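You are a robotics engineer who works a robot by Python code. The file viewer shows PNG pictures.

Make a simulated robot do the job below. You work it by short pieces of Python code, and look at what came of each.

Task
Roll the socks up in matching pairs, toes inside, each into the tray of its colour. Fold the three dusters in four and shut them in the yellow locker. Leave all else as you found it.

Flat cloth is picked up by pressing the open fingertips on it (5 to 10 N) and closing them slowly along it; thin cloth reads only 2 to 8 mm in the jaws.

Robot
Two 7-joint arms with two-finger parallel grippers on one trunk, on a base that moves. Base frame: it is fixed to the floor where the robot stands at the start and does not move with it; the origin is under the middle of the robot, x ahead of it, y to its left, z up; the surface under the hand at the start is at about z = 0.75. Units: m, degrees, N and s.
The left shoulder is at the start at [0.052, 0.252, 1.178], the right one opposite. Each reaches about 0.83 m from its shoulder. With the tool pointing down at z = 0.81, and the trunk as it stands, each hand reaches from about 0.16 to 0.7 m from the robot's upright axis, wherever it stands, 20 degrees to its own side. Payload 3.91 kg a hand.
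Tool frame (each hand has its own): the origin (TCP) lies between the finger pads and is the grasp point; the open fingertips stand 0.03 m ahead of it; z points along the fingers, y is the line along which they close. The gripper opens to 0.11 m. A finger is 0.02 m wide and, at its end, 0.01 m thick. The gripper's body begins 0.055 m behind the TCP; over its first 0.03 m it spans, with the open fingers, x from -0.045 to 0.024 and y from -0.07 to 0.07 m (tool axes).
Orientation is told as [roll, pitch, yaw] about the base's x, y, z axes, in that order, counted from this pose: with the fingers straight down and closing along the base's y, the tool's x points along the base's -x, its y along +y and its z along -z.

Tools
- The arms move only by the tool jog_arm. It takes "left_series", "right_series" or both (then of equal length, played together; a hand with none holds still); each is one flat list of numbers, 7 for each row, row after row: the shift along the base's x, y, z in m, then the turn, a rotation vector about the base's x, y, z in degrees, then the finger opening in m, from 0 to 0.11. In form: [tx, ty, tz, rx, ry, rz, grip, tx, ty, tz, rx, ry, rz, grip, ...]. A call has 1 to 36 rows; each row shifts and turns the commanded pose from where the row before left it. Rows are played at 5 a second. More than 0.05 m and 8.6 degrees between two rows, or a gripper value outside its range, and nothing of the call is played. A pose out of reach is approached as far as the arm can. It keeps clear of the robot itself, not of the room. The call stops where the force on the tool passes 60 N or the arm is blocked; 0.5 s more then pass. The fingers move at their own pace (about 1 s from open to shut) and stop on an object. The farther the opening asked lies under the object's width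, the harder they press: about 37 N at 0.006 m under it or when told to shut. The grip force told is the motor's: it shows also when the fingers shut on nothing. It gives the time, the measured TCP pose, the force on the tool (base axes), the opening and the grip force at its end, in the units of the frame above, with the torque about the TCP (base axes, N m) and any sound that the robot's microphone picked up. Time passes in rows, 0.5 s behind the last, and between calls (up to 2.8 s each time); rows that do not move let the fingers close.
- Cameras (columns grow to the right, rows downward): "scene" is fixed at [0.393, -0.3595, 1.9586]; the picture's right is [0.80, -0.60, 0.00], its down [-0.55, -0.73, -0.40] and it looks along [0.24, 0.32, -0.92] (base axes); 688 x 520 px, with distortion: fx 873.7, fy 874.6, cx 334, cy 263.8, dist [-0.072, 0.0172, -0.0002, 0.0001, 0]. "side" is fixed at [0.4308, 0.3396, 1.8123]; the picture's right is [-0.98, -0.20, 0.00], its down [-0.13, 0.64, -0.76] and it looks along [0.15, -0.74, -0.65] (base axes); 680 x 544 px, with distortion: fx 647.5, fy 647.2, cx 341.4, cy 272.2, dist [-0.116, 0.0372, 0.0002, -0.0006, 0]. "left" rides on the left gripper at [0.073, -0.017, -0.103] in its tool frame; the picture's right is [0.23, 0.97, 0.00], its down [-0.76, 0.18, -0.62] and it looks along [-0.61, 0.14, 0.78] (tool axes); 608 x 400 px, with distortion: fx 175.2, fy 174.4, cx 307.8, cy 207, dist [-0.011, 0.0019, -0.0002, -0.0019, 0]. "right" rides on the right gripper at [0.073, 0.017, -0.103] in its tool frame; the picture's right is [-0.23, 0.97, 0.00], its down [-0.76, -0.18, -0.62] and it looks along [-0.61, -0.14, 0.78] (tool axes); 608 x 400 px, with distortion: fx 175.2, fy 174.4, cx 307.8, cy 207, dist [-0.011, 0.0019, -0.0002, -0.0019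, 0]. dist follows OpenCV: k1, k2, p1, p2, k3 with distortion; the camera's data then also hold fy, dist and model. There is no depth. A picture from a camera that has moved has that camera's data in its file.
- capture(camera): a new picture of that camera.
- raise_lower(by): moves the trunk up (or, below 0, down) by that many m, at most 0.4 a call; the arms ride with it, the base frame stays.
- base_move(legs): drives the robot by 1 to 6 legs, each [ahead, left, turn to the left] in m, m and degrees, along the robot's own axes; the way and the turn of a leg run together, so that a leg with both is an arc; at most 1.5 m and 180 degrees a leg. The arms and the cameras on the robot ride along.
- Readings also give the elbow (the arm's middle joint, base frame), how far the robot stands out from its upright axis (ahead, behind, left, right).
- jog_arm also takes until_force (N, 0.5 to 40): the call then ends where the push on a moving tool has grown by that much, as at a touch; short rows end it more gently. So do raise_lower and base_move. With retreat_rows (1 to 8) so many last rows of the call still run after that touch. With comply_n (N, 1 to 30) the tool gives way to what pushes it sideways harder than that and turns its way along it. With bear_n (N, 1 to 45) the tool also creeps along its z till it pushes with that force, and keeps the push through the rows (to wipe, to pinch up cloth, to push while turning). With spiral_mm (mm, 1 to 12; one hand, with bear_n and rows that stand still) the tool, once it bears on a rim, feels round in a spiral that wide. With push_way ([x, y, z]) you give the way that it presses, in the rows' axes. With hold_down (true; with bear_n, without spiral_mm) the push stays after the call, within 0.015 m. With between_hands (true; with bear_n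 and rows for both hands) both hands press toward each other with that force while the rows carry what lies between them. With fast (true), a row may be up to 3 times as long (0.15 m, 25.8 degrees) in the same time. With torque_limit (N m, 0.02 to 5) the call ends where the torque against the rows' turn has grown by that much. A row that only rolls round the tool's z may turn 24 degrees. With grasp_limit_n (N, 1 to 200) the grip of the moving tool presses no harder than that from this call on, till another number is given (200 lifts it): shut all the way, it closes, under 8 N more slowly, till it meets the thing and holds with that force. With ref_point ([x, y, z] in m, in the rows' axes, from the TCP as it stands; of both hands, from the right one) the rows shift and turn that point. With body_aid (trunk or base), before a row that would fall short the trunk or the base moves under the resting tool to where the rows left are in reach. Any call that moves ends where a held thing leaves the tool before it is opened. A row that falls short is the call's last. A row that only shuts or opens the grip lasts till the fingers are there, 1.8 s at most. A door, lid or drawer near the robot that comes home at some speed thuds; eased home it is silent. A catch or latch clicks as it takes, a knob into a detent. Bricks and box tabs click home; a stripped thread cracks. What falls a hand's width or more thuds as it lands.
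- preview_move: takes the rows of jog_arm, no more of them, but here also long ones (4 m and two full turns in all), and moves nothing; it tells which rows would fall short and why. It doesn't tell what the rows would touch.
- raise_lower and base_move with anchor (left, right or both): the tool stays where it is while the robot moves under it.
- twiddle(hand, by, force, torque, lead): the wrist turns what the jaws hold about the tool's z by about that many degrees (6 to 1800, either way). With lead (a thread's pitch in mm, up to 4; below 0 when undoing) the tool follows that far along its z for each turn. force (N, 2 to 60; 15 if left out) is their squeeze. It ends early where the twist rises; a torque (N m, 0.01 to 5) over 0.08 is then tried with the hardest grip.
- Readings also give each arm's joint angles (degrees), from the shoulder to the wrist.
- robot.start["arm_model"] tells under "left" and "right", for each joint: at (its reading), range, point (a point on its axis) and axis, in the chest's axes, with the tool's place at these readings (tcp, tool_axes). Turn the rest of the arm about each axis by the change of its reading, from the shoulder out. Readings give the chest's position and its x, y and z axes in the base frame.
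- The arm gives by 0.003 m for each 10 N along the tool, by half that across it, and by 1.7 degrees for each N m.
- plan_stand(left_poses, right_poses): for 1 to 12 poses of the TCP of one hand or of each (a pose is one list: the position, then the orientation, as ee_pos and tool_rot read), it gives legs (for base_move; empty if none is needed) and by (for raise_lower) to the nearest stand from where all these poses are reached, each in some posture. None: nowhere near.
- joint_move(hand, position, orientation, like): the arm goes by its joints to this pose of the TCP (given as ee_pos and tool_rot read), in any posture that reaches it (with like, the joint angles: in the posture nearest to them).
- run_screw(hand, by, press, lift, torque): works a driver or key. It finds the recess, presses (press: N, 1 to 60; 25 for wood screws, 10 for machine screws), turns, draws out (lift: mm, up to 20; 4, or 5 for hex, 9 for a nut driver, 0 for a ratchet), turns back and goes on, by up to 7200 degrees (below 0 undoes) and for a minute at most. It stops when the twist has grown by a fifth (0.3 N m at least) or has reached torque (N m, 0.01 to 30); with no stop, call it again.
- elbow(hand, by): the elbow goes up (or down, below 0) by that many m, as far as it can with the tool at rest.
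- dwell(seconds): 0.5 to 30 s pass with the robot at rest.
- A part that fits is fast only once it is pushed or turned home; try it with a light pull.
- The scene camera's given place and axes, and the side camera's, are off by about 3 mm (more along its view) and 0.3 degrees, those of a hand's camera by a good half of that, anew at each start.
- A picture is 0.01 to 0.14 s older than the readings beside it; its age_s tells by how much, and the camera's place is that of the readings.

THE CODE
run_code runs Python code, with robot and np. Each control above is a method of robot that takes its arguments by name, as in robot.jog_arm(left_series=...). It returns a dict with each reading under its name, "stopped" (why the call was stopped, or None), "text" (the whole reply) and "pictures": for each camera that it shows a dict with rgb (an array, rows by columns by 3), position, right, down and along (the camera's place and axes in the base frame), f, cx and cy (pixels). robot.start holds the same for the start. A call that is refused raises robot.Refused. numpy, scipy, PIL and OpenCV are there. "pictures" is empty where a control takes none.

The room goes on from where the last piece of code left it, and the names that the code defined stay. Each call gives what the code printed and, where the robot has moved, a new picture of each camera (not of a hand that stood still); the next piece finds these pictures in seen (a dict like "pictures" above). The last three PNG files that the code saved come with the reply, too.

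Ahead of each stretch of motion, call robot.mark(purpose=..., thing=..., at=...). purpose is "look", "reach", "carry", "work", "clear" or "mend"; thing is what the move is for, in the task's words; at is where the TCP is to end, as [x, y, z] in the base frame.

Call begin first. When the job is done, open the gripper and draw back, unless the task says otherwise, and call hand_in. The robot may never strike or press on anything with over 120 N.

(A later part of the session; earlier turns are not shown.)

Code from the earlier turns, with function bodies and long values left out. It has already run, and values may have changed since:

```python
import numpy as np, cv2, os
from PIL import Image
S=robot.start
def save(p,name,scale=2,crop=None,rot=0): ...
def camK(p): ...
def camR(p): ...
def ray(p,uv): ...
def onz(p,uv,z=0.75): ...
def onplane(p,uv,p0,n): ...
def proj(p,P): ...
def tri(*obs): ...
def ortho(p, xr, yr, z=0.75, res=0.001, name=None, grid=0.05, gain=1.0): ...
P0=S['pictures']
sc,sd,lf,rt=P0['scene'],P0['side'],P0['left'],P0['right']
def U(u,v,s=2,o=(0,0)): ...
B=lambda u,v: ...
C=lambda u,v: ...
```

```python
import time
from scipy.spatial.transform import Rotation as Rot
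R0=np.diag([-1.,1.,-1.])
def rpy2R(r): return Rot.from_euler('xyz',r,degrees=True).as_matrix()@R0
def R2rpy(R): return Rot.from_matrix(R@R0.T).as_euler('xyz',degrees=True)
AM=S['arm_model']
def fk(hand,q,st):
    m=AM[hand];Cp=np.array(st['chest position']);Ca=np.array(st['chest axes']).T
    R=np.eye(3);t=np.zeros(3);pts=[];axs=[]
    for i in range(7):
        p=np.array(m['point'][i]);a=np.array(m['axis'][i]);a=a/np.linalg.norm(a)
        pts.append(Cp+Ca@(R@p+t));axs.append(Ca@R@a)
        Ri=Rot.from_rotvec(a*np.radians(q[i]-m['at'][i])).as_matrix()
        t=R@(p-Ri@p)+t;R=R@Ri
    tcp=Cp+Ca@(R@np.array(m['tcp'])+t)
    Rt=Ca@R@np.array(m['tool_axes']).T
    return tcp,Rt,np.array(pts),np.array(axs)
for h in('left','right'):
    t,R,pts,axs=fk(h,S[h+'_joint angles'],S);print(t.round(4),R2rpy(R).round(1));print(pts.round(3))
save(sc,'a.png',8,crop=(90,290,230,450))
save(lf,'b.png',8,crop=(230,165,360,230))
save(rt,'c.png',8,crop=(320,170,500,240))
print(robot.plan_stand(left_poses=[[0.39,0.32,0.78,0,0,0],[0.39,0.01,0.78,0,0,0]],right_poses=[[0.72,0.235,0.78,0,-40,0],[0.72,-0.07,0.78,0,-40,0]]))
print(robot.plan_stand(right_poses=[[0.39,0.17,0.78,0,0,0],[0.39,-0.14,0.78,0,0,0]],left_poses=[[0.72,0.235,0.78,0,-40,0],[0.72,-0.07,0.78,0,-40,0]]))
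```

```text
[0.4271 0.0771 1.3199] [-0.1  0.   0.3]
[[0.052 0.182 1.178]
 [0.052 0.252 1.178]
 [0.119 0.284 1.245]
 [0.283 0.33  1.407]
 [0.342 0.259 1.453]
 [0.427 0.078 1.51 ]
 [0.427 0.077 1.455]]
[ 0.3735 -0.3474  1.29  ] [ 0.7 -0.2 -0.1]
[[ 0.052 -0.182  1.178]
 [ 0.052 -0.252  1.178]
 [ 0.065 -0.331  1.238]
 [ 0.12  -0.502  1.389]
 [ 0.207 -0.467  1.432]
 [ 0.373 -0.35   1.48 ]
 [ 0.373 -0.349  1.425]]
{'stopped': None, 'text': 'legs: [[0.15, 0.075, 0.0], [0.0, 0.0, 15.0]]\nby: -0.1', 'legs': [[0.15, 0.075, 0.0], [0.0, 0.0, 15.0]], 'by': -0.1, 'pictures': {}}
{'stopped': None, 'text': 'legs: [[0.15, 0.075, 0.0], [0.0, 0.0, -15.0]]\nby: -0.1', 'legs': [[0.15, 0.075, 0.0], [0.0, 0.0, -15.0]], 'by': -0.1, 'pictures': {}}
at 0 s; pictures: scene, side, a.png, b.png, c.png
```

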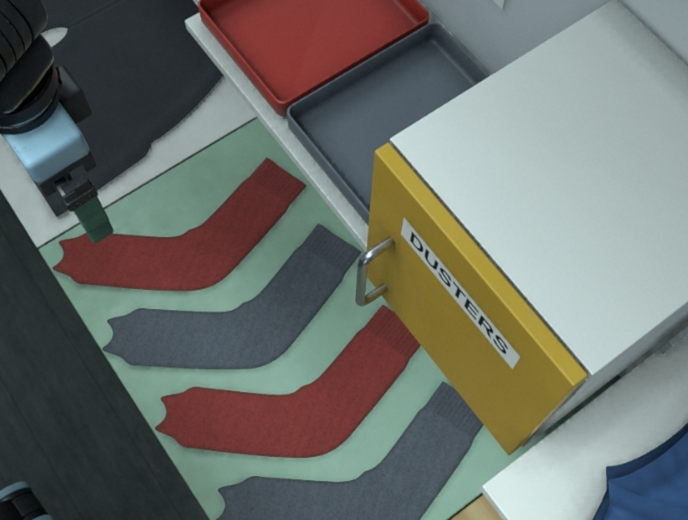

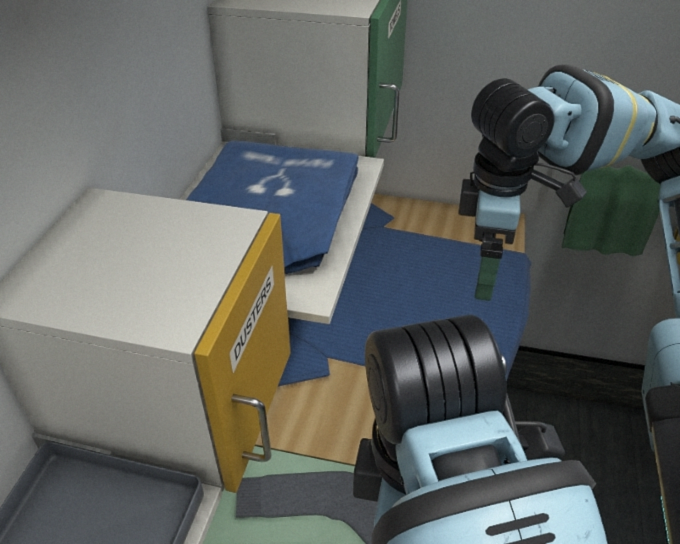

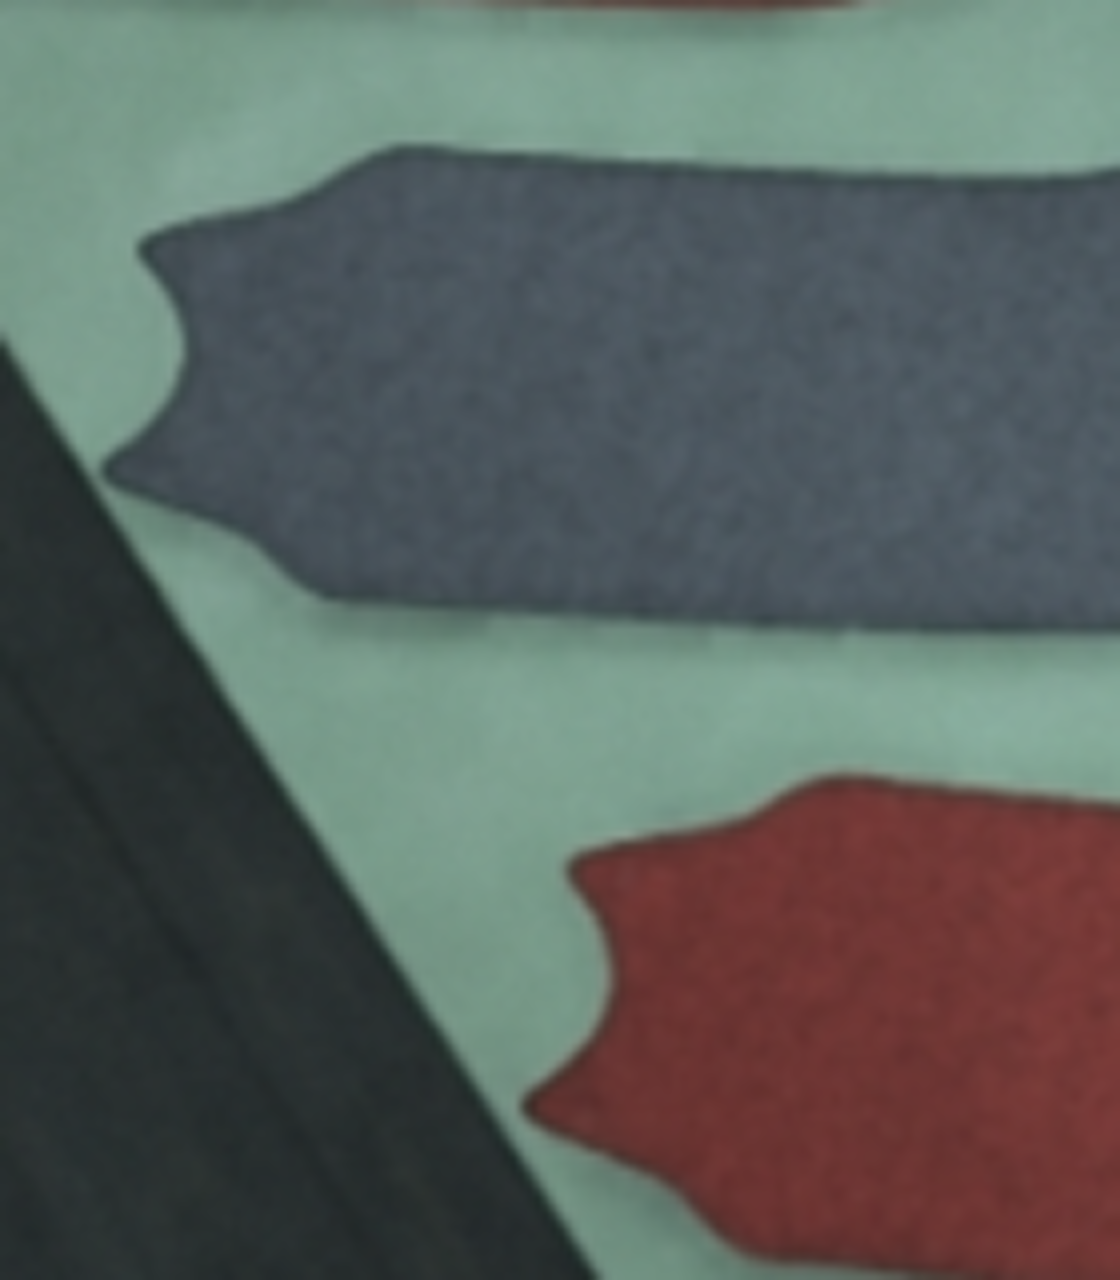

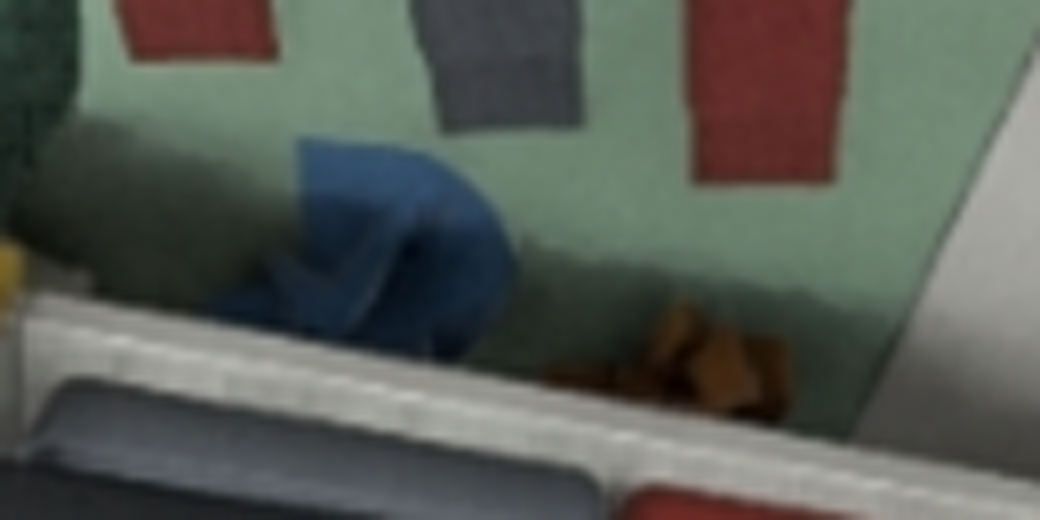

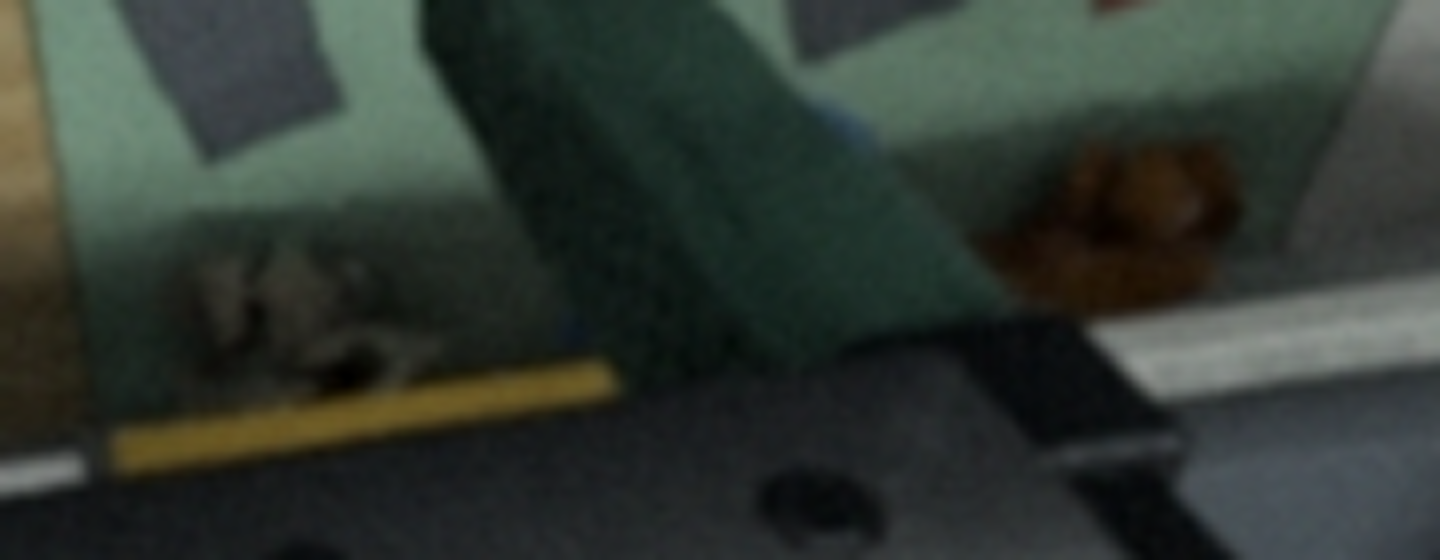

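```python
from scipy.spatial.transform import Slerp, RotationSpline
from scipy.interpolate import PchipInterpolator
ST=dict(S)
def upd(r):
    for k,v in r.items():
        if k not in('pictures','text','stopped'): ST[k]=v
    return r
def pose(h): return np.array(ST[h+'_ee_pos'],float),rpy2R(ST[h+'_tool_rot'])
def rv(ax,deg):
    ax=np.array(ax,float);return Rot.from_rotvec(ax/np.linalg.norm(ax)*np.radians(deg)).as_matrix()
def TR(yaw=0,tilt=0,lean=0,spin=0):
    # yaw: heading; tilt: fingers point toward heading; lean: fingers point to the left of heading; spin about tool z (ccw seen from above)
    return rv([0,0,1],yaw)@rv([0,1,0],-tilt)@rv([1,0,0],lean)@rv([0,0,1],spin)@R0
def ang(Ra,Rb): return np.degrees(np.linalg.norm(Rot.from_matrix(Rb@Ra.T).as_rotvec()))
GR={'left':0.11,'right':0.11}
def interp(start,wps,ns):
    # start=(p,R,g); wps list of (p,R,g); ns rows per leg -> smooth list of poses
    T=np.r_[0,np.cumsum(ns)];W=[start]+list(wps)
    Pp=PchipInterpolator(T,np.array([w[0] for w in W],float)) 
    out=[]
    for k in range(1,T[-1]+1):
        i=np.searchsorted(T,k)-1;s=(k-T[i])/(T[i+1]-T[i])
        d=Rot.from_matrix(W[i+1][1]@W[i][1].T).as_rotvec()
        out.append((Pp(k),Rot.from_rotvec(d*s).as_matrix()@W[i][1],W[i][2]+(W[i+1][2]-W[i][2])*s))
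    return out
def torows(start,poses):
    rows=[];p,R=start[0],start[1]
    for q,Q,g in poses:
        rows.append(np.r_[q-p,np.degrees(Rot.from_matrix(Q@R.T).as_rotvec()),np.clip(g,0,0.11)]);p,R=q,Q
    return np.array(rows)
def plan(L=None,Rr=None,v=0.04,w=7.5,ns=None,starts=None):
    H={h:W for h,W in(('left',L),('right',Rr)) if W is not None}
    st={h:(starts[h] if starts and h in starts else (*pose(h),GR[h])) for h in H}
    for h in H:
        W=[];last=st[h]
        for x in H[h]:
            x=tuple(x)+(None,)*(3-len(x))
            last=(np.array(x[0],float) if x[0] is not None else last[0],x[1] if x[1] is not None else last[1],x[2] if x[2] is not None else last[2]);W.append(last)
        H[h]=W
    n=len(next(iter(H.values())))
    vs=np.broadcast_to(v,(n,))
    if ns is None:
        ns=[]
        for i in range(n):
            m=1
            for h in H:
                a=st[h] if i==0 else H[h][i-1];b=H[h][i]
                m=max(m,int(np.ceil(np.linalg.norm(b[0]-a[0])/vs[i])),int(np.ceil(ang(a[1],b[1])/w)))
            ns.append(m)
    ns=list(ns)
    for it in range(60):
        ps={h:interp(st[h],H[h],ns) for h in H};rows={h:torows(st[h],ps[h]) for h in H}
        bad=[k for h in H for k in range(len(rows[h])) if np.linalg.norm(rows[h][k,:3])>0.0495 or np.linalg.norm(rows[h][k,3:6])>8.55]
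        if not bad:break
        ns[int(np.searchsorted(np.cumsum(ns),bad[0]+1))]+=1
    return dict(rows=rows,poses=ps,ns=ns)
def args(pl,a=0,b=None): return {h+'_series':[float(x) for x in r[a:b].ravel()] for h,r in pl['rows'].items()}
def prev(pl):
    n=len(next(iter(pl['rows'].values())))
    if n<=36: r=robot.preview_move(**args(pl))
    else:
        k=int(np.ceil(n/36));d={}
        for h,ps in pl['poses'].items():
            idx=list(range(k-1,n,k))
            if idx[-1]!=n-1: idx.append(n-1)
            d[h+'_series']=[float(x) for x in torows(pose(h),[ps[i] for i in idx]).ravel()]
        r=robot.preview_move(**d)
    print('rows',n,pl['ns'],'|',r['text']);return r
def rep(r,hs=('left','right')):
    print('t',r.get('time'),'stopped:',r['stopped'])
    for h in hs:
        print(' ',h,np.round(ST[h+'_ee_pos'],4),ST[h+'_tool_rot'],'F',ST[h+'_contact_force'],'gap',ST[h+'_finger_gap'],ST[h+'_finger_force'],'q',ST[h+'_joint angles'],'el',ST[h+'_elbow'])
    known=('time','left_','right_','trunk travel','robot x','stands out','chest')
    for l in r['text'].split('\n'):
        if l and not l.startswith(known): print('  >>',l)
def run(pl,quiet=False,**kw):
    n=len(next(iter(pl['rows'].values())));t0=time.time()
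    k=int(np.ceil(n/36));m=int(np.ceil(n/k))
    for a in range(0,n,m):
        r=upd(robot.jog_arm(**args(pl,a,a+m),**kw))
        for h in pl['rows']: GR[h]=float(pl['rows'][h][min(a+m,n)-1,6])
        if r['stopped']: break
    if not quiet: rep(r,tuple(pl['rows']));print('  wall %.1f'%(time.time()-t0))
    return r
pl=plan(L=[([0.39,0.03,0.85],TR(),0.04)],Rr=[([0.5,-0.15,0.95],TR(0,45),0.04)])
r=prev(pl);print({k:v for k,v in r.items() if k!='pictures'})
```

```text
rows 12 [12] | every row is in reach
{'stopped': None, 'text': 'every row is in reach', 'every row is in reach': ''}
at 0 s; pictures: scene, side
```

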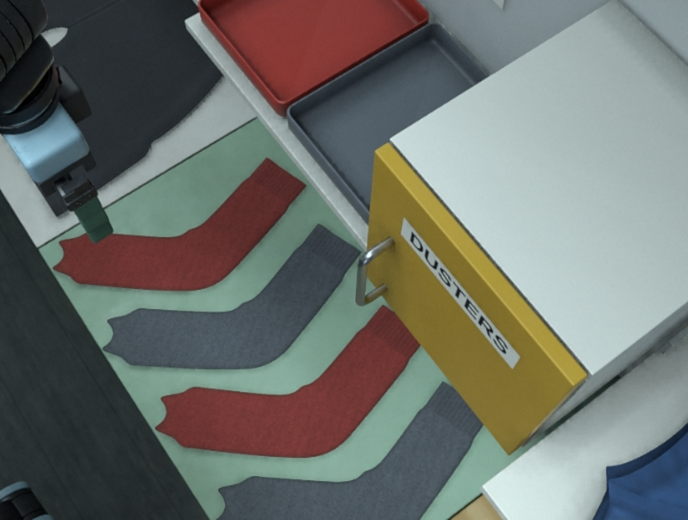

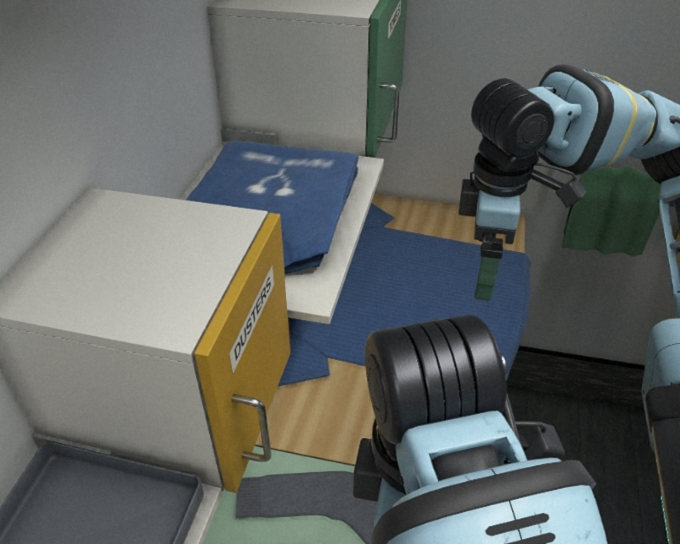

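```python
LIM=np.array(AM['left']['range'])
def rod(a,t):
    K=np.array([[0,-a[2],a[1]],[a[2],0,-a[0]],[-a[1],a[0],0]]);return np.eye(3)+np.sin(t)*K+(1-np.cos(t))*K@K
_M={h:(np.array(AM[h]['point']),np.array(AM[h]['axis'])/np.linalg.norm(AM[h]['axis'],axis=1,keepdims=True),np.array(AM[h]['at']),np.array(AM[h]['tcp']),np.array(AM[h]['tool_axes']).T) for h in AM}
def fk(hand,q,st):
    P,A,at,tc,ta=_M[hand];R=np.array(st['chest axes']).T;t=np.array(st['chest position'],float);pts=np.zeros((7,3));axs=np.zeros((7,3))
    for i in range(7):
        pts[i]=R@P[i]+t;axs[i]=R@A[i];Ri=rod(A[i],np.radians(q[i]-at[i]));t=R@(P[i]-Ri@P[i])+t;R=R@Ri
    return R@tc+t,R@ta,pts,axs
def logR(R):
    v=np.array([R[2,1]-R[1,2],R[0,2]-R[2,0],R[1,0]-R[0,1]])/2;s=np.linalg.norm(v);c=(np.trace(R)-1)/2
    return v*(np.arctan2(s,c)/s) if s>1e-9 else v
def ik(hand,p,R,q0,st,it=30,k0=0.0):
    q=np.array(q0,float);mid=LIM.mean(1);half=(LIM[:,1]-LIM[:,0])/2
    for i in range(it):
        t,Rt,pts,axs=fk(hand,q,st);e=np.r_[p-t,0.3*logR(R@Rt.T)]
        if i>2 and np.linalg.norm(e)<3e-4 and (k0==0 or i>6):break
        J=np.r_[np.cross(axs,t-pts).T,0.3*axs.T]
        u=(q-mid)/half
        Jp=J.T@np.linalg.inv(J@J.T+1e-4*np.eye(6));dq=Jp@e
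        if k0 and i<5: dq+=(np.eye(7)-Jp@J)@(-k0*(0.3*u+2*u**7))
        dq*=min(1,0.35/np.abs(dq).max()) if np.abs(dq).max()>0 else 1
        q=np.clip(q+np.degrees(dq),LIM[:,0]+1,LIM[:,1]-1)
    t,Rt,pts,axs=fk(hand,q,st)
    return q,np.linalg.norm(p-t)+0.3*np.linalg.norm(logR(R@Rt.T))
def stand(x,y,hd,dz=0,pitch=22.45,cx=0.034):
    Rz=rv([0,0,1],hd);return {'chest position':np.array([x,y,1.1856+dz])+Rz@[cx,0,0],'chest axes':(Rz@rv([0,1,0],pitch)).T}
BOX={'shelf':([0.675,-0.07,1.028],[1,0.36,1.052]),'trays':([0.70,-0.07,1.05],[0.95,0.355,1.08]),'lshelf':([0.62,0.36,1.0],[1,1.0,1.15]),'locker':([0.648,-0.327,1.04],[1,-0.068,1.32]),'handle':([0.612,-0.112,1.075],[0.655,-0.099,1.206]),
     'rshelf':([0.53,-0.9,1.108],[1,-0.335,1.17]),'wall':([0.965,-2,0],[2,2,3]),'table':([0.35,-1,0.3],[1,1,0.75])}
def bdist(P,b):
    lo,hi=np.array(b[0]),np.array(b[1]);d=np.maximum(lo-P,P-hi);return np.linalg.norm(np.maximum(d,0),axis=1)+np.minimum(d.max(1),0)
def toolspheres(hand,p,R,g=0.06):
    s=1 if hand=='right' else -1
    L=[[x,y,z,0.012] for x in(-0.033,0.012) for y in(-0.058,-0.02,0.02,0.058) for z in(-0.067,-0.09)]
    L+=[[0.073,0.017*s,-0.108,0.02],[0.06,0.012*s,-0.13,0.015],[0,0,-0.125,0.045],[-0.045,0,-0.115,0.025],[0,0,-0.19,0.055]]
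    L+=[[0,y*(g/2+0.007),z,0.011] for y in(-1,1) for z in(-0.04,-0.02,0)]
    L=np.array(L);return L[:,:3]@R.T+p,L[:,3]
def armspheres(hand,q,st,g=0.06):
    t,R,pts,axs=fk(hand,q,st);P,r=toolspheres(hand,t,R,g)
    s=np.linspace(0,1,7)[:,None]
    A=np.r_[pts[1]+(pts[3]-pts[1])*s[2:],pts[3]+(pts[5]-pts[3])*s[1:-1]]
    return np.r_[P,A],np.r_[r,np.full(len(A),0.062)]
def clear(P,r,skip=()):
    return min((round(float((bdist(P,b)-r).min()),3),k) for k,b in BOX.items() if k not in skip)
def simul(pl,st=None,q0=None,k0=0.03,verbose=True,skip=('table',)):
    st=st or ST;q={h:np.array((q0 or {}).get(h,ST[h+'_joint angles'])) for h in('left','right')}
    n=len(next(iter(pl['rows'].values())));ends=set(np.cumsum(pl['ns'])-1);worst={};lines=[]
    for k in range(n):
        sp={}
        for h in q:
            g=GR[h]
            if h in pl['poses']:
                p,R,g=pl['poses'][h][k];q[h],e=ik(h,p,R,q[h],st,k0=k0);worst[h+' err']=max(worst.get(h+' err',(0,0)),(round(e,3),k))
            sp[h]=armspheres(h,q[h],st,g)
            if h in pl['poses']:
                c=clear(*sp[h],skip);worst[h+' room']=min(worst.get(h+' room',(9,)),c+(k,))
                c=round(float((bdist(sp[h][0][np.r_[0:21,27:len(sp[h][1])]],BOX['table'])-sp[h][1][np.r_[0:21,27:len(sp[h][1])]]).min()),3);worst[h+' table']=min(worst.get(h+' table',(9,)),(c,k))
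                if k in ends: lines.append('%d %s %s el %s'%(k,h,q[h].round(0),fk(h,q[h],st)[2][3].round(2)))
        D=np.linalg.norm(sp['left'][0][:,None]-sp['right'][0][None],axis=2)-sp['left'][1][:,None]-sp['right'][1][None]
        worst['arms']=min(worst.get('arms',(9,)),(round(float(D.min()),3),k))
    if verbose: print('\n'.join(lines))
    print(worst);return q
# sock outlines from scene / left cameras
from scipy import ndimage as ndi
def pairplan(toeA,cuffA,dy,st,Lr,Rr_,tilt2=45):
    toeA=np.array(toeA);cuffA=np.array(cuffA);d=np.array([0.003,dy,0])
    L=[(toeA+[0,0,0.1],Lr,0.04),(toeA,Lr),(toeA+d/2+[-0.03,0,0.2],),(toeA+d,)]
    Rr=[(cuffA+[-0.12,0,0.1],Rr_,0.04),(cuffA,Rr_),(cuffA+d/2+[-0.06,0,0.08],),(cuffA+d,)]
    return L,Rr
for sx,sy,hd in[(0.1,0,0),(0.1,0.03,10),(0.12,0.0,20),(0.08,-0.03,20),(0.15,0.075,15)]:
    st=stand(sx,sy,hd,-0.1);print('STAND',sx,sy,hd)
    s0={h:fk(h,S[h+'_joint angles'],st)[:2]+(0.11,) for h in('left','right')}
    for toe,cuff in[([0.39,0.01,0.78],[0.705,-0.08,0.772]),([0.385,-0.15,0.78],[0.70,-0.225,0.772])]:
        L,Rr=pairplan(toe,cuff,0.31,st,TR(-43),TR(14,42))
        simul(plan(L,Rr,starts=s0),st,verbose=False)
```

```text
STAND 0.1 0 0
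{'left err': (np.float64(0.082), 29), 'left room': (0.084, 'lshelf', 19), 'left table': (0.085, 16), 'right err': (np.float64(0.74), 33), 'right room': (-0.009, 'locker', 33), 'right table': (0.066, 16), 'arms': (0.027, 10)}
{'left err': (np.float64(0.01), 32), 'left room': (0.097, 'lshelf', 27), 'left table': (0.085, 17), 'right err': (np.float64(0.467), 34), 'right room': (0.004, 'rshelf', 33), 'right table': (0.033, 17), 'arms': (0.006, 11)}
STAND 0.1 0.03 10
{'left err': (np.float64(0.0), 32), 'left room': (0.122, 'lshelf', 17), 'left table': (0.085, 15), 'right err': (np.float64(0.536), 32), 'right room': (-0.037, 'rshelf', 17), 'right table': (0.033, 15), 'arms': (0.02, 10)}
{'left err': (np.float64(0.079), 15), 'left room': (0.126, 'handle', 6), 'left table': (0.069, 19), 'right err': (np.float64(0.254), 36), 'right room': (-0.035, 'rshelf', 30), 'right table': (0.033, 19), 'arms': (0.021, 13)}
STAND 0.12 0.0 20
{'left err': (np.float64(0.0), 33), 'left room': (0.151, 'lshelf', 17), 'left table': (0.085, 16), 'right err': (np.float64(0.435), 33), 'right room': (-0.075, 'rshelf', 13), 'right table': (0.033, 16), 'arms': (0.026, 11)}
{'left err': (np.float64(0.125), 16), 'left room': (0.116, 'handle', 13), 'left table': (0.054, 20), 'right err': (np.float64(0.115), 15), 'right room': (-0.008, 'rshelf', 11), 'right table': (0.015, 36), 'arms': (0.062, 16)}
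STAND 0.08 -0.03 20
{'left err': (np.float64(0.01), 32), 'left room': (0.177, 'lshelf', 32), 'left table': (0.085, 15), 'right err': (np.float64(0.501), 32), 'right room': (-0.066, 'rshelf', 14), 'right table': (0.033, 15), 'arms': (0.02, 10)}
{'left err': (np.float64(0.06), 15), 'left room': (0.142, 'handle', 7), 'left table': (0.075, 19), 'right err': (np.float64(0.212), 36), 'right room': (-0.057, 'rshelf', 28), 'right table': (0.033, 19), 'arms': (0.03, 15)}
STAND 0.15 0.075 15
{'left err': (np.float64(0.029), 31), 'left room': (0.091, 'lshelf', 20), 'left table': (0.085, 17), 'right err': (np.float64(0.365), 34), 'right room': (-0.067, 'rshelf', 15), 'right table': (0.033, 17), 'arms': (0.043, 14)}
{'left err': (np.float64(0.24), 17), 'left room': (0.063, 'handle', 14), 'left table': (0.004, 21), 'right err': (np.float64(0.086), 16), 'right room': (-0.013, 'locker', 0), 'right table': (-0.003, 38), 'arms': (0.06, 10)}
at 0 s; pictures: none, as the robot has not moved
```

```python
rng=np.random.default_rng(0)
def margin(q): return float(np.min(np.minimum(q-LIM[:,0],LIM[:,1]-q)))
def sols(hand,p,R,st,n=40,show=8):
    out=[]
    for i in range(n):
        q0=LIM[:,0]+(LIM[:,1]-LIM[:,0])*(0.1+0.8*rng.random(7))
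        q,e=ik(hand,np.array(p,float),R,q0,st,it=40)
        if e<1e-3:
            for j in range(6): q,e=ik(hand,np.array(p,float),R,q,st,k0=0.15)
            if e<1e-3 and all(np.abs(q-o).max()>15 for o in out): out.append(q)
    out.sort(key=lambda q:-margin(q))
    for q in out[:show]: print('  ',hand,q.round(0),'m',round(margin(q)),'el',fk(hand,q,st)[2][3].round(2),clear(*armspheres(hand,q,st),('table',)))
    return out
st=stand(0.1,0.0,10,-0.1)
for nm,h,p,R in[('toe red2','left',[0.39,0.01,0.78],TR(-43)),('toe red1','left',[0.39,0.32,0.78],TR(-43)),('toe grey2','left',[0.39,-0.15,0.78],TR(-43)),
  ('cuff red2','right',[0.705,-0.08,0.772],TR(14,42)),('cuff red1','right',[0.705,0.23,0.772],TR(14,42)),('cuff grey2','right',[0.705,-0.22,0.772],TR(14,42)),
  ('start L','left',S['left_ee_pos'],TR()),('start R','right',S['right_ee_pos'],TR())]:
    print(nm);sols(h,p,R,st if 'start' not in nm else S)
```

```text
toe red2
   left [ 98.   6. -98. 116.  73. -88.  59.] m 27 el [0.42 0.32 0.99] (0.139, 'lshelf')
   left [ 107.    4. -105.  116. -102.   79. -119.] m 27 el [0.44 0.31 1.04] (0.13, 'lshelf')
toe red1
   left [ -36.  135.   27.  134. -101.   47. -153.] m 10 el [0.29 0.52 1.18] (0.18, 'lshelf')
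   left [-39. 131.  32. 134.  78. -51.  26.] m 10 el [0.28 0.53 1.17] (0.18, 'lshelf')
   left [ 84.  64. -81. 134.  70. -86.  16.] m 10 el [0.21 0.57 1.  ] (0.18, 'lshelf')
   left [  94.   65.  -92.  134. -109.   82. -163.] m 9 el [0.22 0.57 1.02] (0.18, 'lshelf')
toe grey2
cuff red2
   right [ 79.  41. -75. 105.  26. -67.  65.] m 39 el [ 0.46 -0.39  0.93] (0.088, 'locker')
   right [ 57.  30. -44. 105.  18. -76.  43.] m 39 el [ 0.4  -0.35  0.84] (0.088, 'locker')
   right [ 45.  13. -22. 105.   6. -81.  21.] m 34 el [ 0.35 -0.28  0.79] (0.088, 'locker')
   right [  93.   42.  -93.  105. -150.   62. -104.] m 14 el [ 0.48 -0.39  0.99] (0.07, 'rshelf')
cuff red1
   right [ 102.  -15. -109.   49. -132.   57.  -98.] m 8 el [ 0.48 -0.07  1.01] (0.086, 'shelf')
   right [ 81. -16. -66.  49.  11. -68.  60.] m 7 el [ 0.44 -0.08  0.92] (0.093, 'shelf')
cuff grey2
   right [ 51.  53. -41. 109.  32. -62.  41.] m 35 el [ 0.36 -0.47  0.9 ] (0.088, 'locker')
   right [ 39.  38. -18. 109.  27. -71.  23.] m 35 el [ 0.33 -0.41  0.83] (0.088, 'locker')
   right [ 36.  21.  -3. 109.  20. -78.   6.] m 35 el [ 0.32 -0.34  0.78] (0.088, 'locker')
   right [  77.   62.  -76.  109. -146.   52. -121.] m 18 el [ 0.4  -0.49  0.98] (0.088, 'locker')
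   right [-49. 131.  34. 109.  23. -35. 102.] m 16 el [ 0.46 -0.44  1.13] (-0.009, 'rshelf')
   right [ -52.  128.   38.  109. -155.   36.  -83.] m 9 el [ 0.45 -0.45  1.11] (-0.001, 'rshelf')
   right [130. -22. 145. 109. 146.  51.  55.] m 1 el [ 0.48 -0.08  1.15] (0.039, 'handle')
start L
   left [ 153.   19.  -89.   80.  -53.  110. -112.] m 5 el [0.3  0.33 1.39] (0.206, 'locker')
   left [ 151.   19.  -85.   80.  125. -111.   69.] m 4 el [0.3  0.33 1.38] (0.206, 'locker')
start R
   right [  13.  131.   37.  102.  135. -101.   33.] m 14 el [ 0.11 -0.49  1.4 ] (0.186, 'rshelf')
   right [  12.  129.   40.  102.  -46.  102. -146.] m 13 el [ 0.12 -0.5   1.4 ] (0.186, 'rshelf')
at 0 s; pictures: none, as the robot has not moved
```

```python
save(sd,'a.png',3,crop=(520,100,680,544))
for uv in[(647,390),(652,440),(668,540),(655,330),(662,200),(672,300)]:
    print(uv,[onplane(sd,uv,[0,y,0],[0,1,0]).round(3) for y in(0.08,0,-0.1)])
QN=np.array([70,30,-60,100,20,-75,50.])
def best(hand,p,R,st,q0=QN):
    q,e=ik(hand,np.array(p,float),R,q0,st,it=40)
    for j in range(3): q,e=ik(hand,np.array(p,float),R,q,st,k0=0.1)
    return q,e
def score(st,poses):
    m=[]
    for h,p,R in poses:
        q,e=best(h,p,R,st);m.append(round(margin(q)-1000*max(0,e-0.001)))
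    return m
t0=time.time();res=[]
ps=[('left',[0.39,0.01,0.776],TR(-43,20)),('left',[0.39,0.32,0.776],TR(-43,20)),('left',[0.39,-0.15,0.776],TR(-43,20)),
    ('right',[0.705,-0.08,0.772],TR(20,42)),('right',[0.705,0.23,0.772],TR(20,42)),('right',[0.705,-0.22,0.772],TR(20,42))]
for sx in(0.04,0.08,0.12):
  for sy in(-0.1,-0.05,0,0.05):
    for hd in(0,10,20,30):
        m=score(stand(sx,sy,hd,-0.1),ps);res.append((min(m),sx,sy,hd,m))
for r in sorted(res,reverse=True)[:12]:print(r)
print('red',sorted([(min(r[4][i] for i in(0,1,3,4)),)+r[1:4] for r in res],reverse=True)[:6])
print(time.time()-t0)
```

```text
(647, 390) [array([0.304, 0.08 , 1.525]), array([0.265, 0.   , 1.437]), array([ 0.216, -0.1  ,  1.326])]
(652, 440) [array([0.287, 0.08 , 1.48 ]), array([0.242, 0.   , 1.378]), array([ 0.187, -0.1  ,  1.25 ])]
(668, 540) [array([0.237, 0.08 , 1.365]), array([0.177, 0.   , 1.227]), array([ 0.103, -0.1  ,  1.055])]
(655, 330) [array([0.314, 0.08 , 1.573]), array([0.279, 0.   , 1.499]), array([ 0.234, -0.1  ,  1.406])]
(662, 200) [array([0.336, 0.08 , 1.652]), array([0.306, 0.   , 1.603]), array([ 0.27 , -0.1  ,  1.541])]
(672, 300) [array([0.313, 0.08 , 1.595]), array([0.276, 0.   , 1.527]), array([ 0.231, -0.1  ,  1.444])]
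(12, 0.12, -0.1, 30, [17, 29, 12, 25, 20, 17])
(11, 0.08, -0.1, 30, [25, 36, 11, 32, 19, 24])
(10, 0.12, -0.05, 20, [14, 15, 10, 29, 15, 23])
(10, 0.08, -0.05, 20, [21, 21, 10, 37, 13, 31])
(9, 0.04, -0.1, 30, [30, 40, 9, 40, 15, 32])
(8, 0.08, 0, 10, [19, 9, 9, 44, 8, 40])
(8, 0.04, -0.05, 20, [27, 29, 9, 46, 8, 40])
(4, 0.12, -0.05, 30, [20, 23, 4, 21, 28, 17])
(4, 0.12, -0.1, 20, [10, 20, 19, 34, 4, 24])
(3, 0.12, 0, 10, [13, 3, 9, 35, 11, 31])
(3, 0.08, -0.05, 30, [27, 31, 3, 28, 28, 24])
(2, 0.12, 0, 20, [19, 10, 2, 26, 24, 24])
red [(27, 0.08, -0.05, 30), (26, 0.04, -0.05, 30), (21, 0.08, 0, 30), (21, 0.04, 0, 20), (20, 0.12, -0.05, 30), (19, 0.08, -0.1, 30)]
3.849329948425293
at 0 s; pictures: a.png
```

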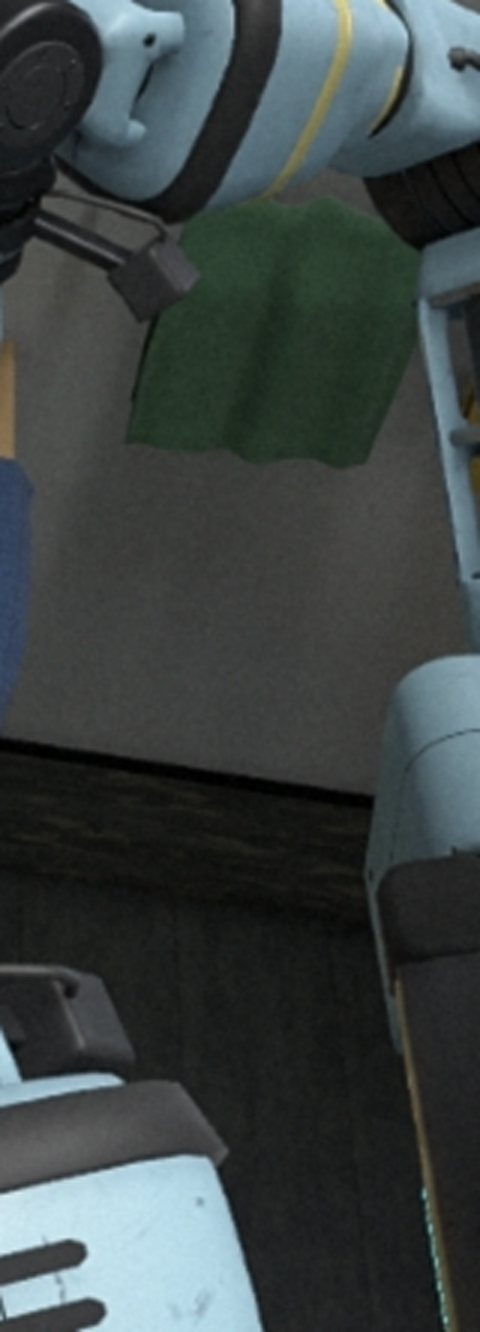

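```python
ps=[('left',[0.39,0.01,0.776],TR(-43,20)),('left',[0.39,0.32,0.776],TR(-43,20)),('left',[0.39,-0.15,0.776],TR(-43,20)),
    ('right',[0.715,-0.08,0.772],TR(20,42)),('right',[0.715,0.23,0.772],TR(20,42)),('right',[0.715,-0.22,0.772],TR(20,42)),
    ('right',[0.41,0.14,0.78],TR(47,0,-30)),('right',[0.45,0.1,0.78],TR(47,0,55)),('right',[0.52,0.06,0.79],TR(95,0,-30)),('right',[0.52,0.06,0.79],TR(95,0,55)),
    ('right',[0.41,0.29,0.78],TR(47,0,-30)),('right',[0.52,0.2,0.79],TR(95,0,-30)),('right',[0.52,0.2,0.79],TR(95,0,55)),('right',[0.79,0.04,1.10],TR(30,45)),('right',[0.79,0.25,1.10],TR(40,45))]
res=[]
for dz in(0,-0.05,-0.1):
 for sx in(0.08,0.12,0.16):
  for sy in(-0.1,-0.05,0,0.05):
    for hd in(20,30,40):
        m=score(stand(sx,sy,hd,dz),ps);res.append((min(m),dz,sx,sy,hd,m))
for r in sorted(res,reverse=True)[:12]:print(r)
for r in sorted([r for r in res if r[1]==0],reverse=True)[:4]:print(r)
im=ortho(sc,(0.3,0.8),(-0.35,0.4),res=0.0005,name='o1.png',grid=0.025)
```

```text
(2, 0, 0.12, -0.05, 40, [26, 42, 4, 28, 38, 27, 12, 37, 10, 20, 2, 14, 14, 26, 31])
(2, -0.05, 0.12, -0.05, 40, [25, 37, 2, 21, 36, 19, 14, 29, 7, 19, 5, 12, 14, 22, 28])
(1, 0, 0.16, 0, 40, [23, 31, 1, 20, 37, 23, 13, 27, 5, 25, 8, 9, 21, 18, 26])
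(-1, -0.05, 0.16, -0.05, 40, [24, 30, 4, 15, 31, 13, 15, 24, 6, 22, -1, 9, 18, 18, 24])
(-4, -0.1, 0.16, -0.05, 40, [19, 25, -4, 8, 25, 7, 16, 18, 8, 21, 1, 12, 17, 15, 21])
(-9, 0, 0.12, 0, 30, [26, 29, 1, 32, 33, 32, 12, 39, 13, 17, -9, 15, 12, 29, 34])
(-16, 0, 0.08, -0.05, 40, [22, 48, -16, 35, 38, 33, 12, 42, 15, 16, 4, 18, 9, 30, 36])
(-28, -0.05, 0.12, 0, 30, [24, 23, -28, 25, 35, 25, 14, 32, 9, 16, 1, 12, 12, 24, 31])
(-34, 0, 0.16, -0.05, 40, [29, 35, 8, 22, 37, 21, 13, 32, 6, 24, -34, 11, 19, 22, 27])
(-34, -0.1, 0.12, -0.05, 40, [23, 33, -34, 15, 30, 14, 16, 23, 9, 17, 5, 11, 14, 18, 25])
(-37, -0.05, 0.16, 0, 40, [21, 25, -37, 13, 29, 16, 16, 19, 4, 23, 8, 8, 20, 20, 22])
(-37, -0.05, 0.16, 0, 30, [22, 16, 1, 18, 34, 19, 14, 26, 5, 19, -37, 10, 16, 22, 27])
(2, 0, 0.12, -0.05, 40, [26, 42, 4, 28, 38, 27, 12, 37, 10, 20, 2, 14, 14, 26, 31])
(1, 0, 0.16, 0, 40, [23, 31, 1, 20, 37, 23, 13, 27, 5, 25, 8, 9, 21, 18, 26])
(-9, 0, 0.12, 0, 30, [26, 29, 1, 32, 33, 32, 12, 39, 13, 17, -9, 15, 12, 29, 34])
(-16, 0, 0.08, -0.05, 40, [22, 48, -16, 35, 38, 33, 12, 42, 15, 16, 4, 18, 9, 30, 36])
at 0 s; pictures: o1.png
```

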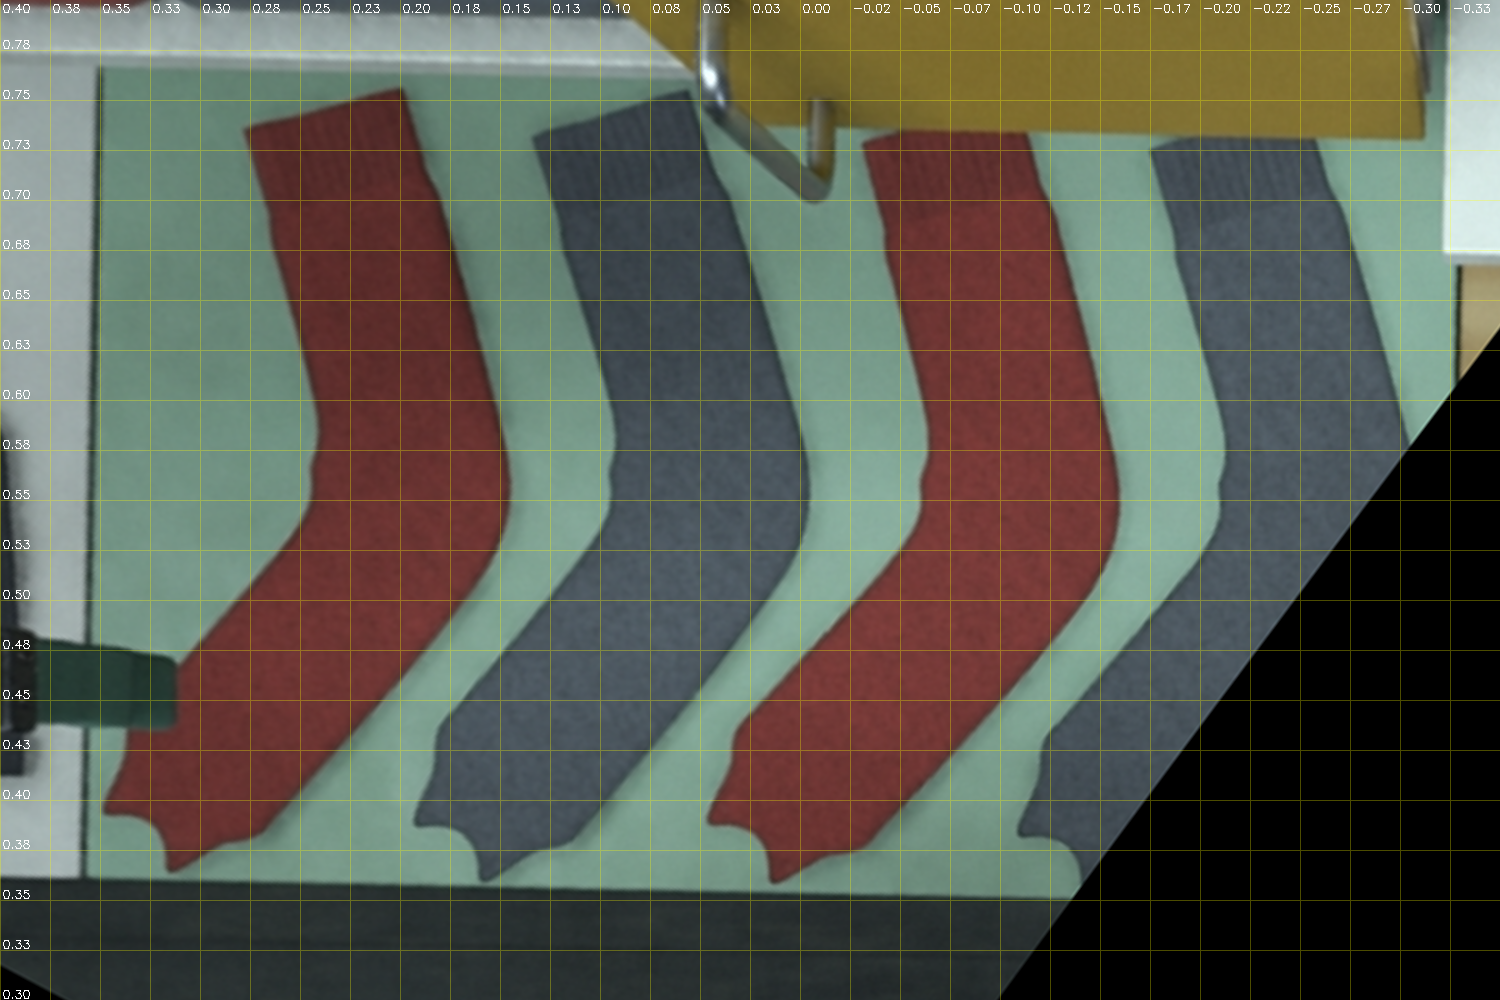

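```python
a=ortho(lf,(-0.2,0.6),(-0.7,0.7),z=0.03,res=0.002,grid=0.1,gain=2.4,name='o1.png')
b=ortho(rt,(-0.2,0.6),(-0.7,0.7),z=0.03,res=0.002,grid=0.1,gain=2.4,name='o2.png')
def jpath(h,qa,qb,st,qo,n=20):
    out=[];o='left' if h=='right' else 'right';so=armspheres(o,qo,st,0.11)
    ta=fk(h,qa,st)[0];tb=fk(h,qb,st)[0]
    for s in np.linspace(0,1,n):
        q=qa+(qb-qa)*s;t=fk(h,q,st)[0];sp=armspheres(h,q,st,0.11)
        D=(np.linalg.norm(sp[0][:,None]-so[0][None],axis=2)-sp[1][:,None]-so[1][None]).min()
        u=np.clip((t-ta)@(tb-ta)/((tb-ta)@(tb-ta)),0,1)
        out.append((t.round(2),clear(*sp),round(D,3),round(np.linalg.norm(t-ta-u*(tb-ta)),3)))
    for o in out[::2]:print('   ',*o)
stA=stand(0.12,-0.05,35)
qL,e=best('left',[0.395,0.009,0.87],TR(-43,20),stA);print(qL.round(),e,fk('left',qL,stA)[2][3])
qR,e=best('right',[0.62,-0.10,0.86],TR(18,42),stA);print(qR.round(),e,fk('right',qR,stA)[2][3])
qL0=np.array(S['left_joint angles']);qR0=np.array(S['right_joint angles'])
print('R');jpath('right',qR0,qR,S,qL0)
print('L');jpath('left',qL0,qL,S,qR)
```

```text
[ 75.   4. -87. 119.  46. -89.  30.] 6.049685899439512e-10 [0.24066608 0.33367645 0.97641447]
[ 33.  68. -47. 140.   8. -81.  85.] 1.9711610208328878e-09 [ 0.51827701 -0.44507454  1.03857783]
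R
    [ 0.37 -0.35  1.29] (0.186, 'rshelf') 0.283 0.0
    [ 0.39 -0.41  1.24] (0.135, 'rshelf') 0.34 0.07
    [ 0.39 -0.47  1.18] (0.104, 'rshelf') 0.38 0.127
    [ 0.39 -0.51  1.12] (0.081, 'rshelf') 0.402 0.169
    [ 0.38 -0.53  1.06] (0.084, 'rshelf') 0.417 0.193
    [ 0.38 -0.53  1.  ] (0.097, 'rshelf') 0.426 0.198
    [ 0.38 -0.52  0.95] (0.116, 'rshelf') 0.429 0.184
    [ 0.38 -0.48  0.91] (0.132, 'table') 0.427 0.151
    [ 0.38 -0.43  0.88] (0.105, 'table') 0.42 0.101
    [ 0.38 -0.36  0.86] (0.096, 'table') 0.412 0.036
L
    [0.43 0.08 1.32] (0.206, 'locker') 0.407 0.0
    [ 0.42 -0.01  1.26] (0.166, 'locker') 0.33 0.062
    [ 0.4  -0.09  1.23] (0.145, 'handle') 0.275 0.12
    [ 0.38 -0.15  1.22] (0.124, 'handle') 0.217 0.17
    [ 0.39 -0.19  1.21] (0.128, 'handle') 0.2 0.205
    [ 0.41 -0.21  1.18] (0.11, 'handle') 0.177 0.22
    [ 0.42 -0.22  1.12] (0.117, 'handle') 0.113 0.216
    [ 0.41 -0.21  1.04] (0.138, 'rshelf') 0.051 0.188
    [ 0.37 -0.18  0.95] (0.164, 'table') 0.053 0.132
    [ 0.3  -0.14  0.89] (0.138, 'table') 0.091 0.048
at 0 s; pictures: o1.png, o2.png
```

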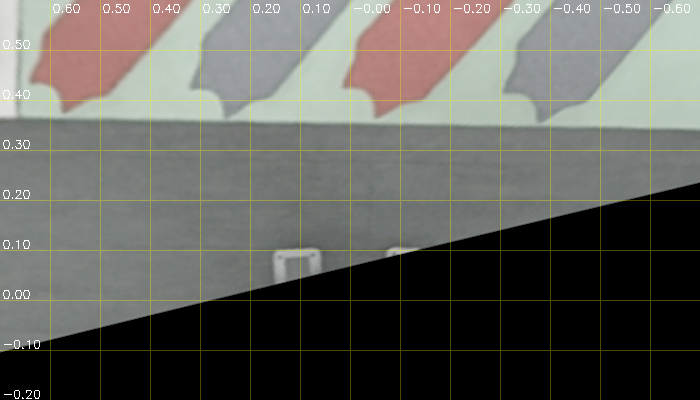

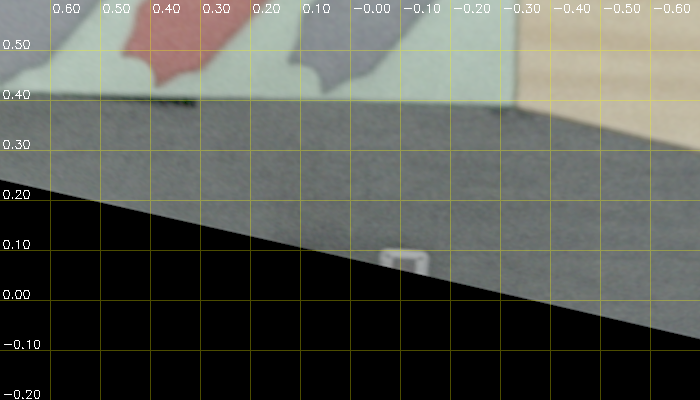

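```python
print(onz(sd,U(767,318),1.128))
BOX['rshelf']=([0.555,-0.48,1.108],[1,-0.335,1.17]);BOX['rshelf2']=([0.49,-0.9,1.108],[1,-0.48,1.17])
stA=stand(0.07,-0.05,22)
qL,e=best('left',[0.395,0.009,0.88],TR(-43,20),stA);print(qL.round(),e,fk('left',qL,stA)[2][3])
qR,e=best('right',[0.63,-0.10,0.86],TR(18,42),stA);print(qR.round(),e,fk('right',qR,stA)[2][3])
print('R');jpath('right',qR0,qR,S,qL0)
print('L');jpath('left',qL0,qL,S,qR)
s0={'left':fk('left',qL,stA)[:2]+(0.04,),'right':fk('right',qR,stA)[:2]+(0.04,)}
for toe,cuff in[([0.395,0.009,0.78],[0.71,-0.078,0.78]),([0.39,-0.148,0.78],[0.708,-0.221,0.78])]:
    L,Rr=pairplan(toe,cuff,0.305,stA,TR(-43,20),TR(18,42))
    simul(plan(L,Rr,starts=s0),stA,q0={'left':qL,'right':qR})
```

```text
[ 0.57404984 -0.80376346  1.128     ]
[ 77.  12. -82. 119.  47. -89.  34.] 5.856980734651087e-10 [0.26283303 0.34189024 0.98946212]
[ 51.  49. -50. 121.  16. -76.  62.] 6.793450116147901e-10 [ 0.42171828 -0.43462453  0.98037711]
R
    [ 0.37 -0.35  1.29] (0.17, 'rshelf2') 0.283 0.0
    [ 0.39 -0.42  1.25] (0.127, 'rshelf2') 0.354 0.082
    [ 0.39 -0.48  1.19] (0.085, 'rshelf2') 0.411 0.152
    [ 0.4  -0.52  1.13] (0.041, 'rshelf2') 0.447 0.205
    [ 0.4  -0.54  1.06] (0.028, 'rshelf2') 0.463 0.238
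    [ 0.42 -0.54  1.  ] (0.03, 'rshelf2') 0.465 0.248
    [ 0.43 -0.51  0.94] (0.04, 'rshelf2') 0.455 0.232
    [ 0.45 -0.46  0.9 ] (0.071, 'rshelf2') 0.434 0.192
    [ 0.48 -0.39  0.87] (0.101, 'table') 0.404 0.13
    [ 0.49 -0.3   0.86] (0.095, 'table') 0.368 0.047
L
    [0.43 0.08 1.32] (0.206, 'locker') 0.35 0.0
    [ 0.42 -0.01  1.27] (0.167, 'locker') 0.279 0.065
    [ 0.4  -0.08  1.25] (0.149, 'locker') 0.238 0.127
    [ 0.39 -0.13  1.24] (0.125, 'handle') 0.209 0.178
    [ 0.41 -0.17  1.24] (0.117, 'handle') 0.18 0.209
    [ 0.44 -0.18  1.21] (0.095, 'handle') 0.136 0.221
    [ 0.46 -0.18  1.15] (0.095, 'handle') 0.08 0.215
    [ 0.47 -0.17  1.07] (0.117, 'handle') 0.035 0.188
    [ 0.43 -0.14  0.98] (0.134, 'handle') 0.048 0.133
    [ 0.36 -0.09  0.91] (0.143, 'table') 0.089 0.049
1 left [ 78.  12. -83. 119.  48. -89.  35.] el [0.26 0.34 0.99]
1 right [ 51.  45. -51. 128.  14. -86.  64.] el [ 0.42 -0.42  0.97]
6 left [ 70.  13. -89. 110.  38. -77.  30.] el [0.23 0.34 0.95]
6 right [ 53.  38. -51.  95.  14. -60.  54.] el [ 0.43 -0.38  0.95]
14 left [ 88.  39. -69. 136.  71. -89.  26.] el [0.19 0.47 1.07]
14 right [ 61.  18. -53.  97.   7. -83.  56.] el [ 0.44 -0.25  0.94]
23 left [ 68.  53. -73. 109.  64. -60. -12.] el [0.08 0.5  1.03]
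23 right [ 82. -21. -54.  13.   2. -42.  58.] el [ 0.41 -0.03  1.04]
{'left err': (np.float64(0.0), 23), 'left room': (0.191, 'lshelf', 21), 'left table': (0.077, 6), 'right err': (np.float64(0.0), 23), 'right room': (0.058, 'shelf', 14), 'right table': (0.041, 6), 'arms': (0.065, 1)}
4 left [ 77. -14. -89. 100.  43. -90.  43.] el [0.3 0.2 1. ]
4 right [ 34.  77. -41. 136.  19. -61.  72.] el [ 0.37 -0.55  1.09]
9 left [ 69. -12. -96.  90.  35. -79.  39.] el [0.27 0.2  0.96]
9 right [ 42.  59. -44. 101.  23. -46.  53.] el [ 0.39 -0.49  1.  ]
17 left [ 89.   8. -77. 129.  62. -98.  46.] el [0.3  0.34 1.05]
17 right [ 51.  40. -46. 115.  15. -78.  56.] el [ 0.42 -0.39  0.95]
26 left [ 74.  37. -88. 116.  47. -66.  17.] el [0.17 0.45 1.  ]
26 right [ 62.  12. -51.  73.   4. -64.  53.] el [ 0.44 -0.22  0.93]
{'left err': (np.float64(0.0), 26), 'left room': (0.195, 'handle', 3), 'left table': (0.077, 9), 'right err': (np.float64(0.0), 26), 'right room': (0.038, 'rshelf2', 4), 'right table': (0.041, 9), 'arms': (0.054, 4)}
at 0 s; pictures: none, as the robot has not moved
```

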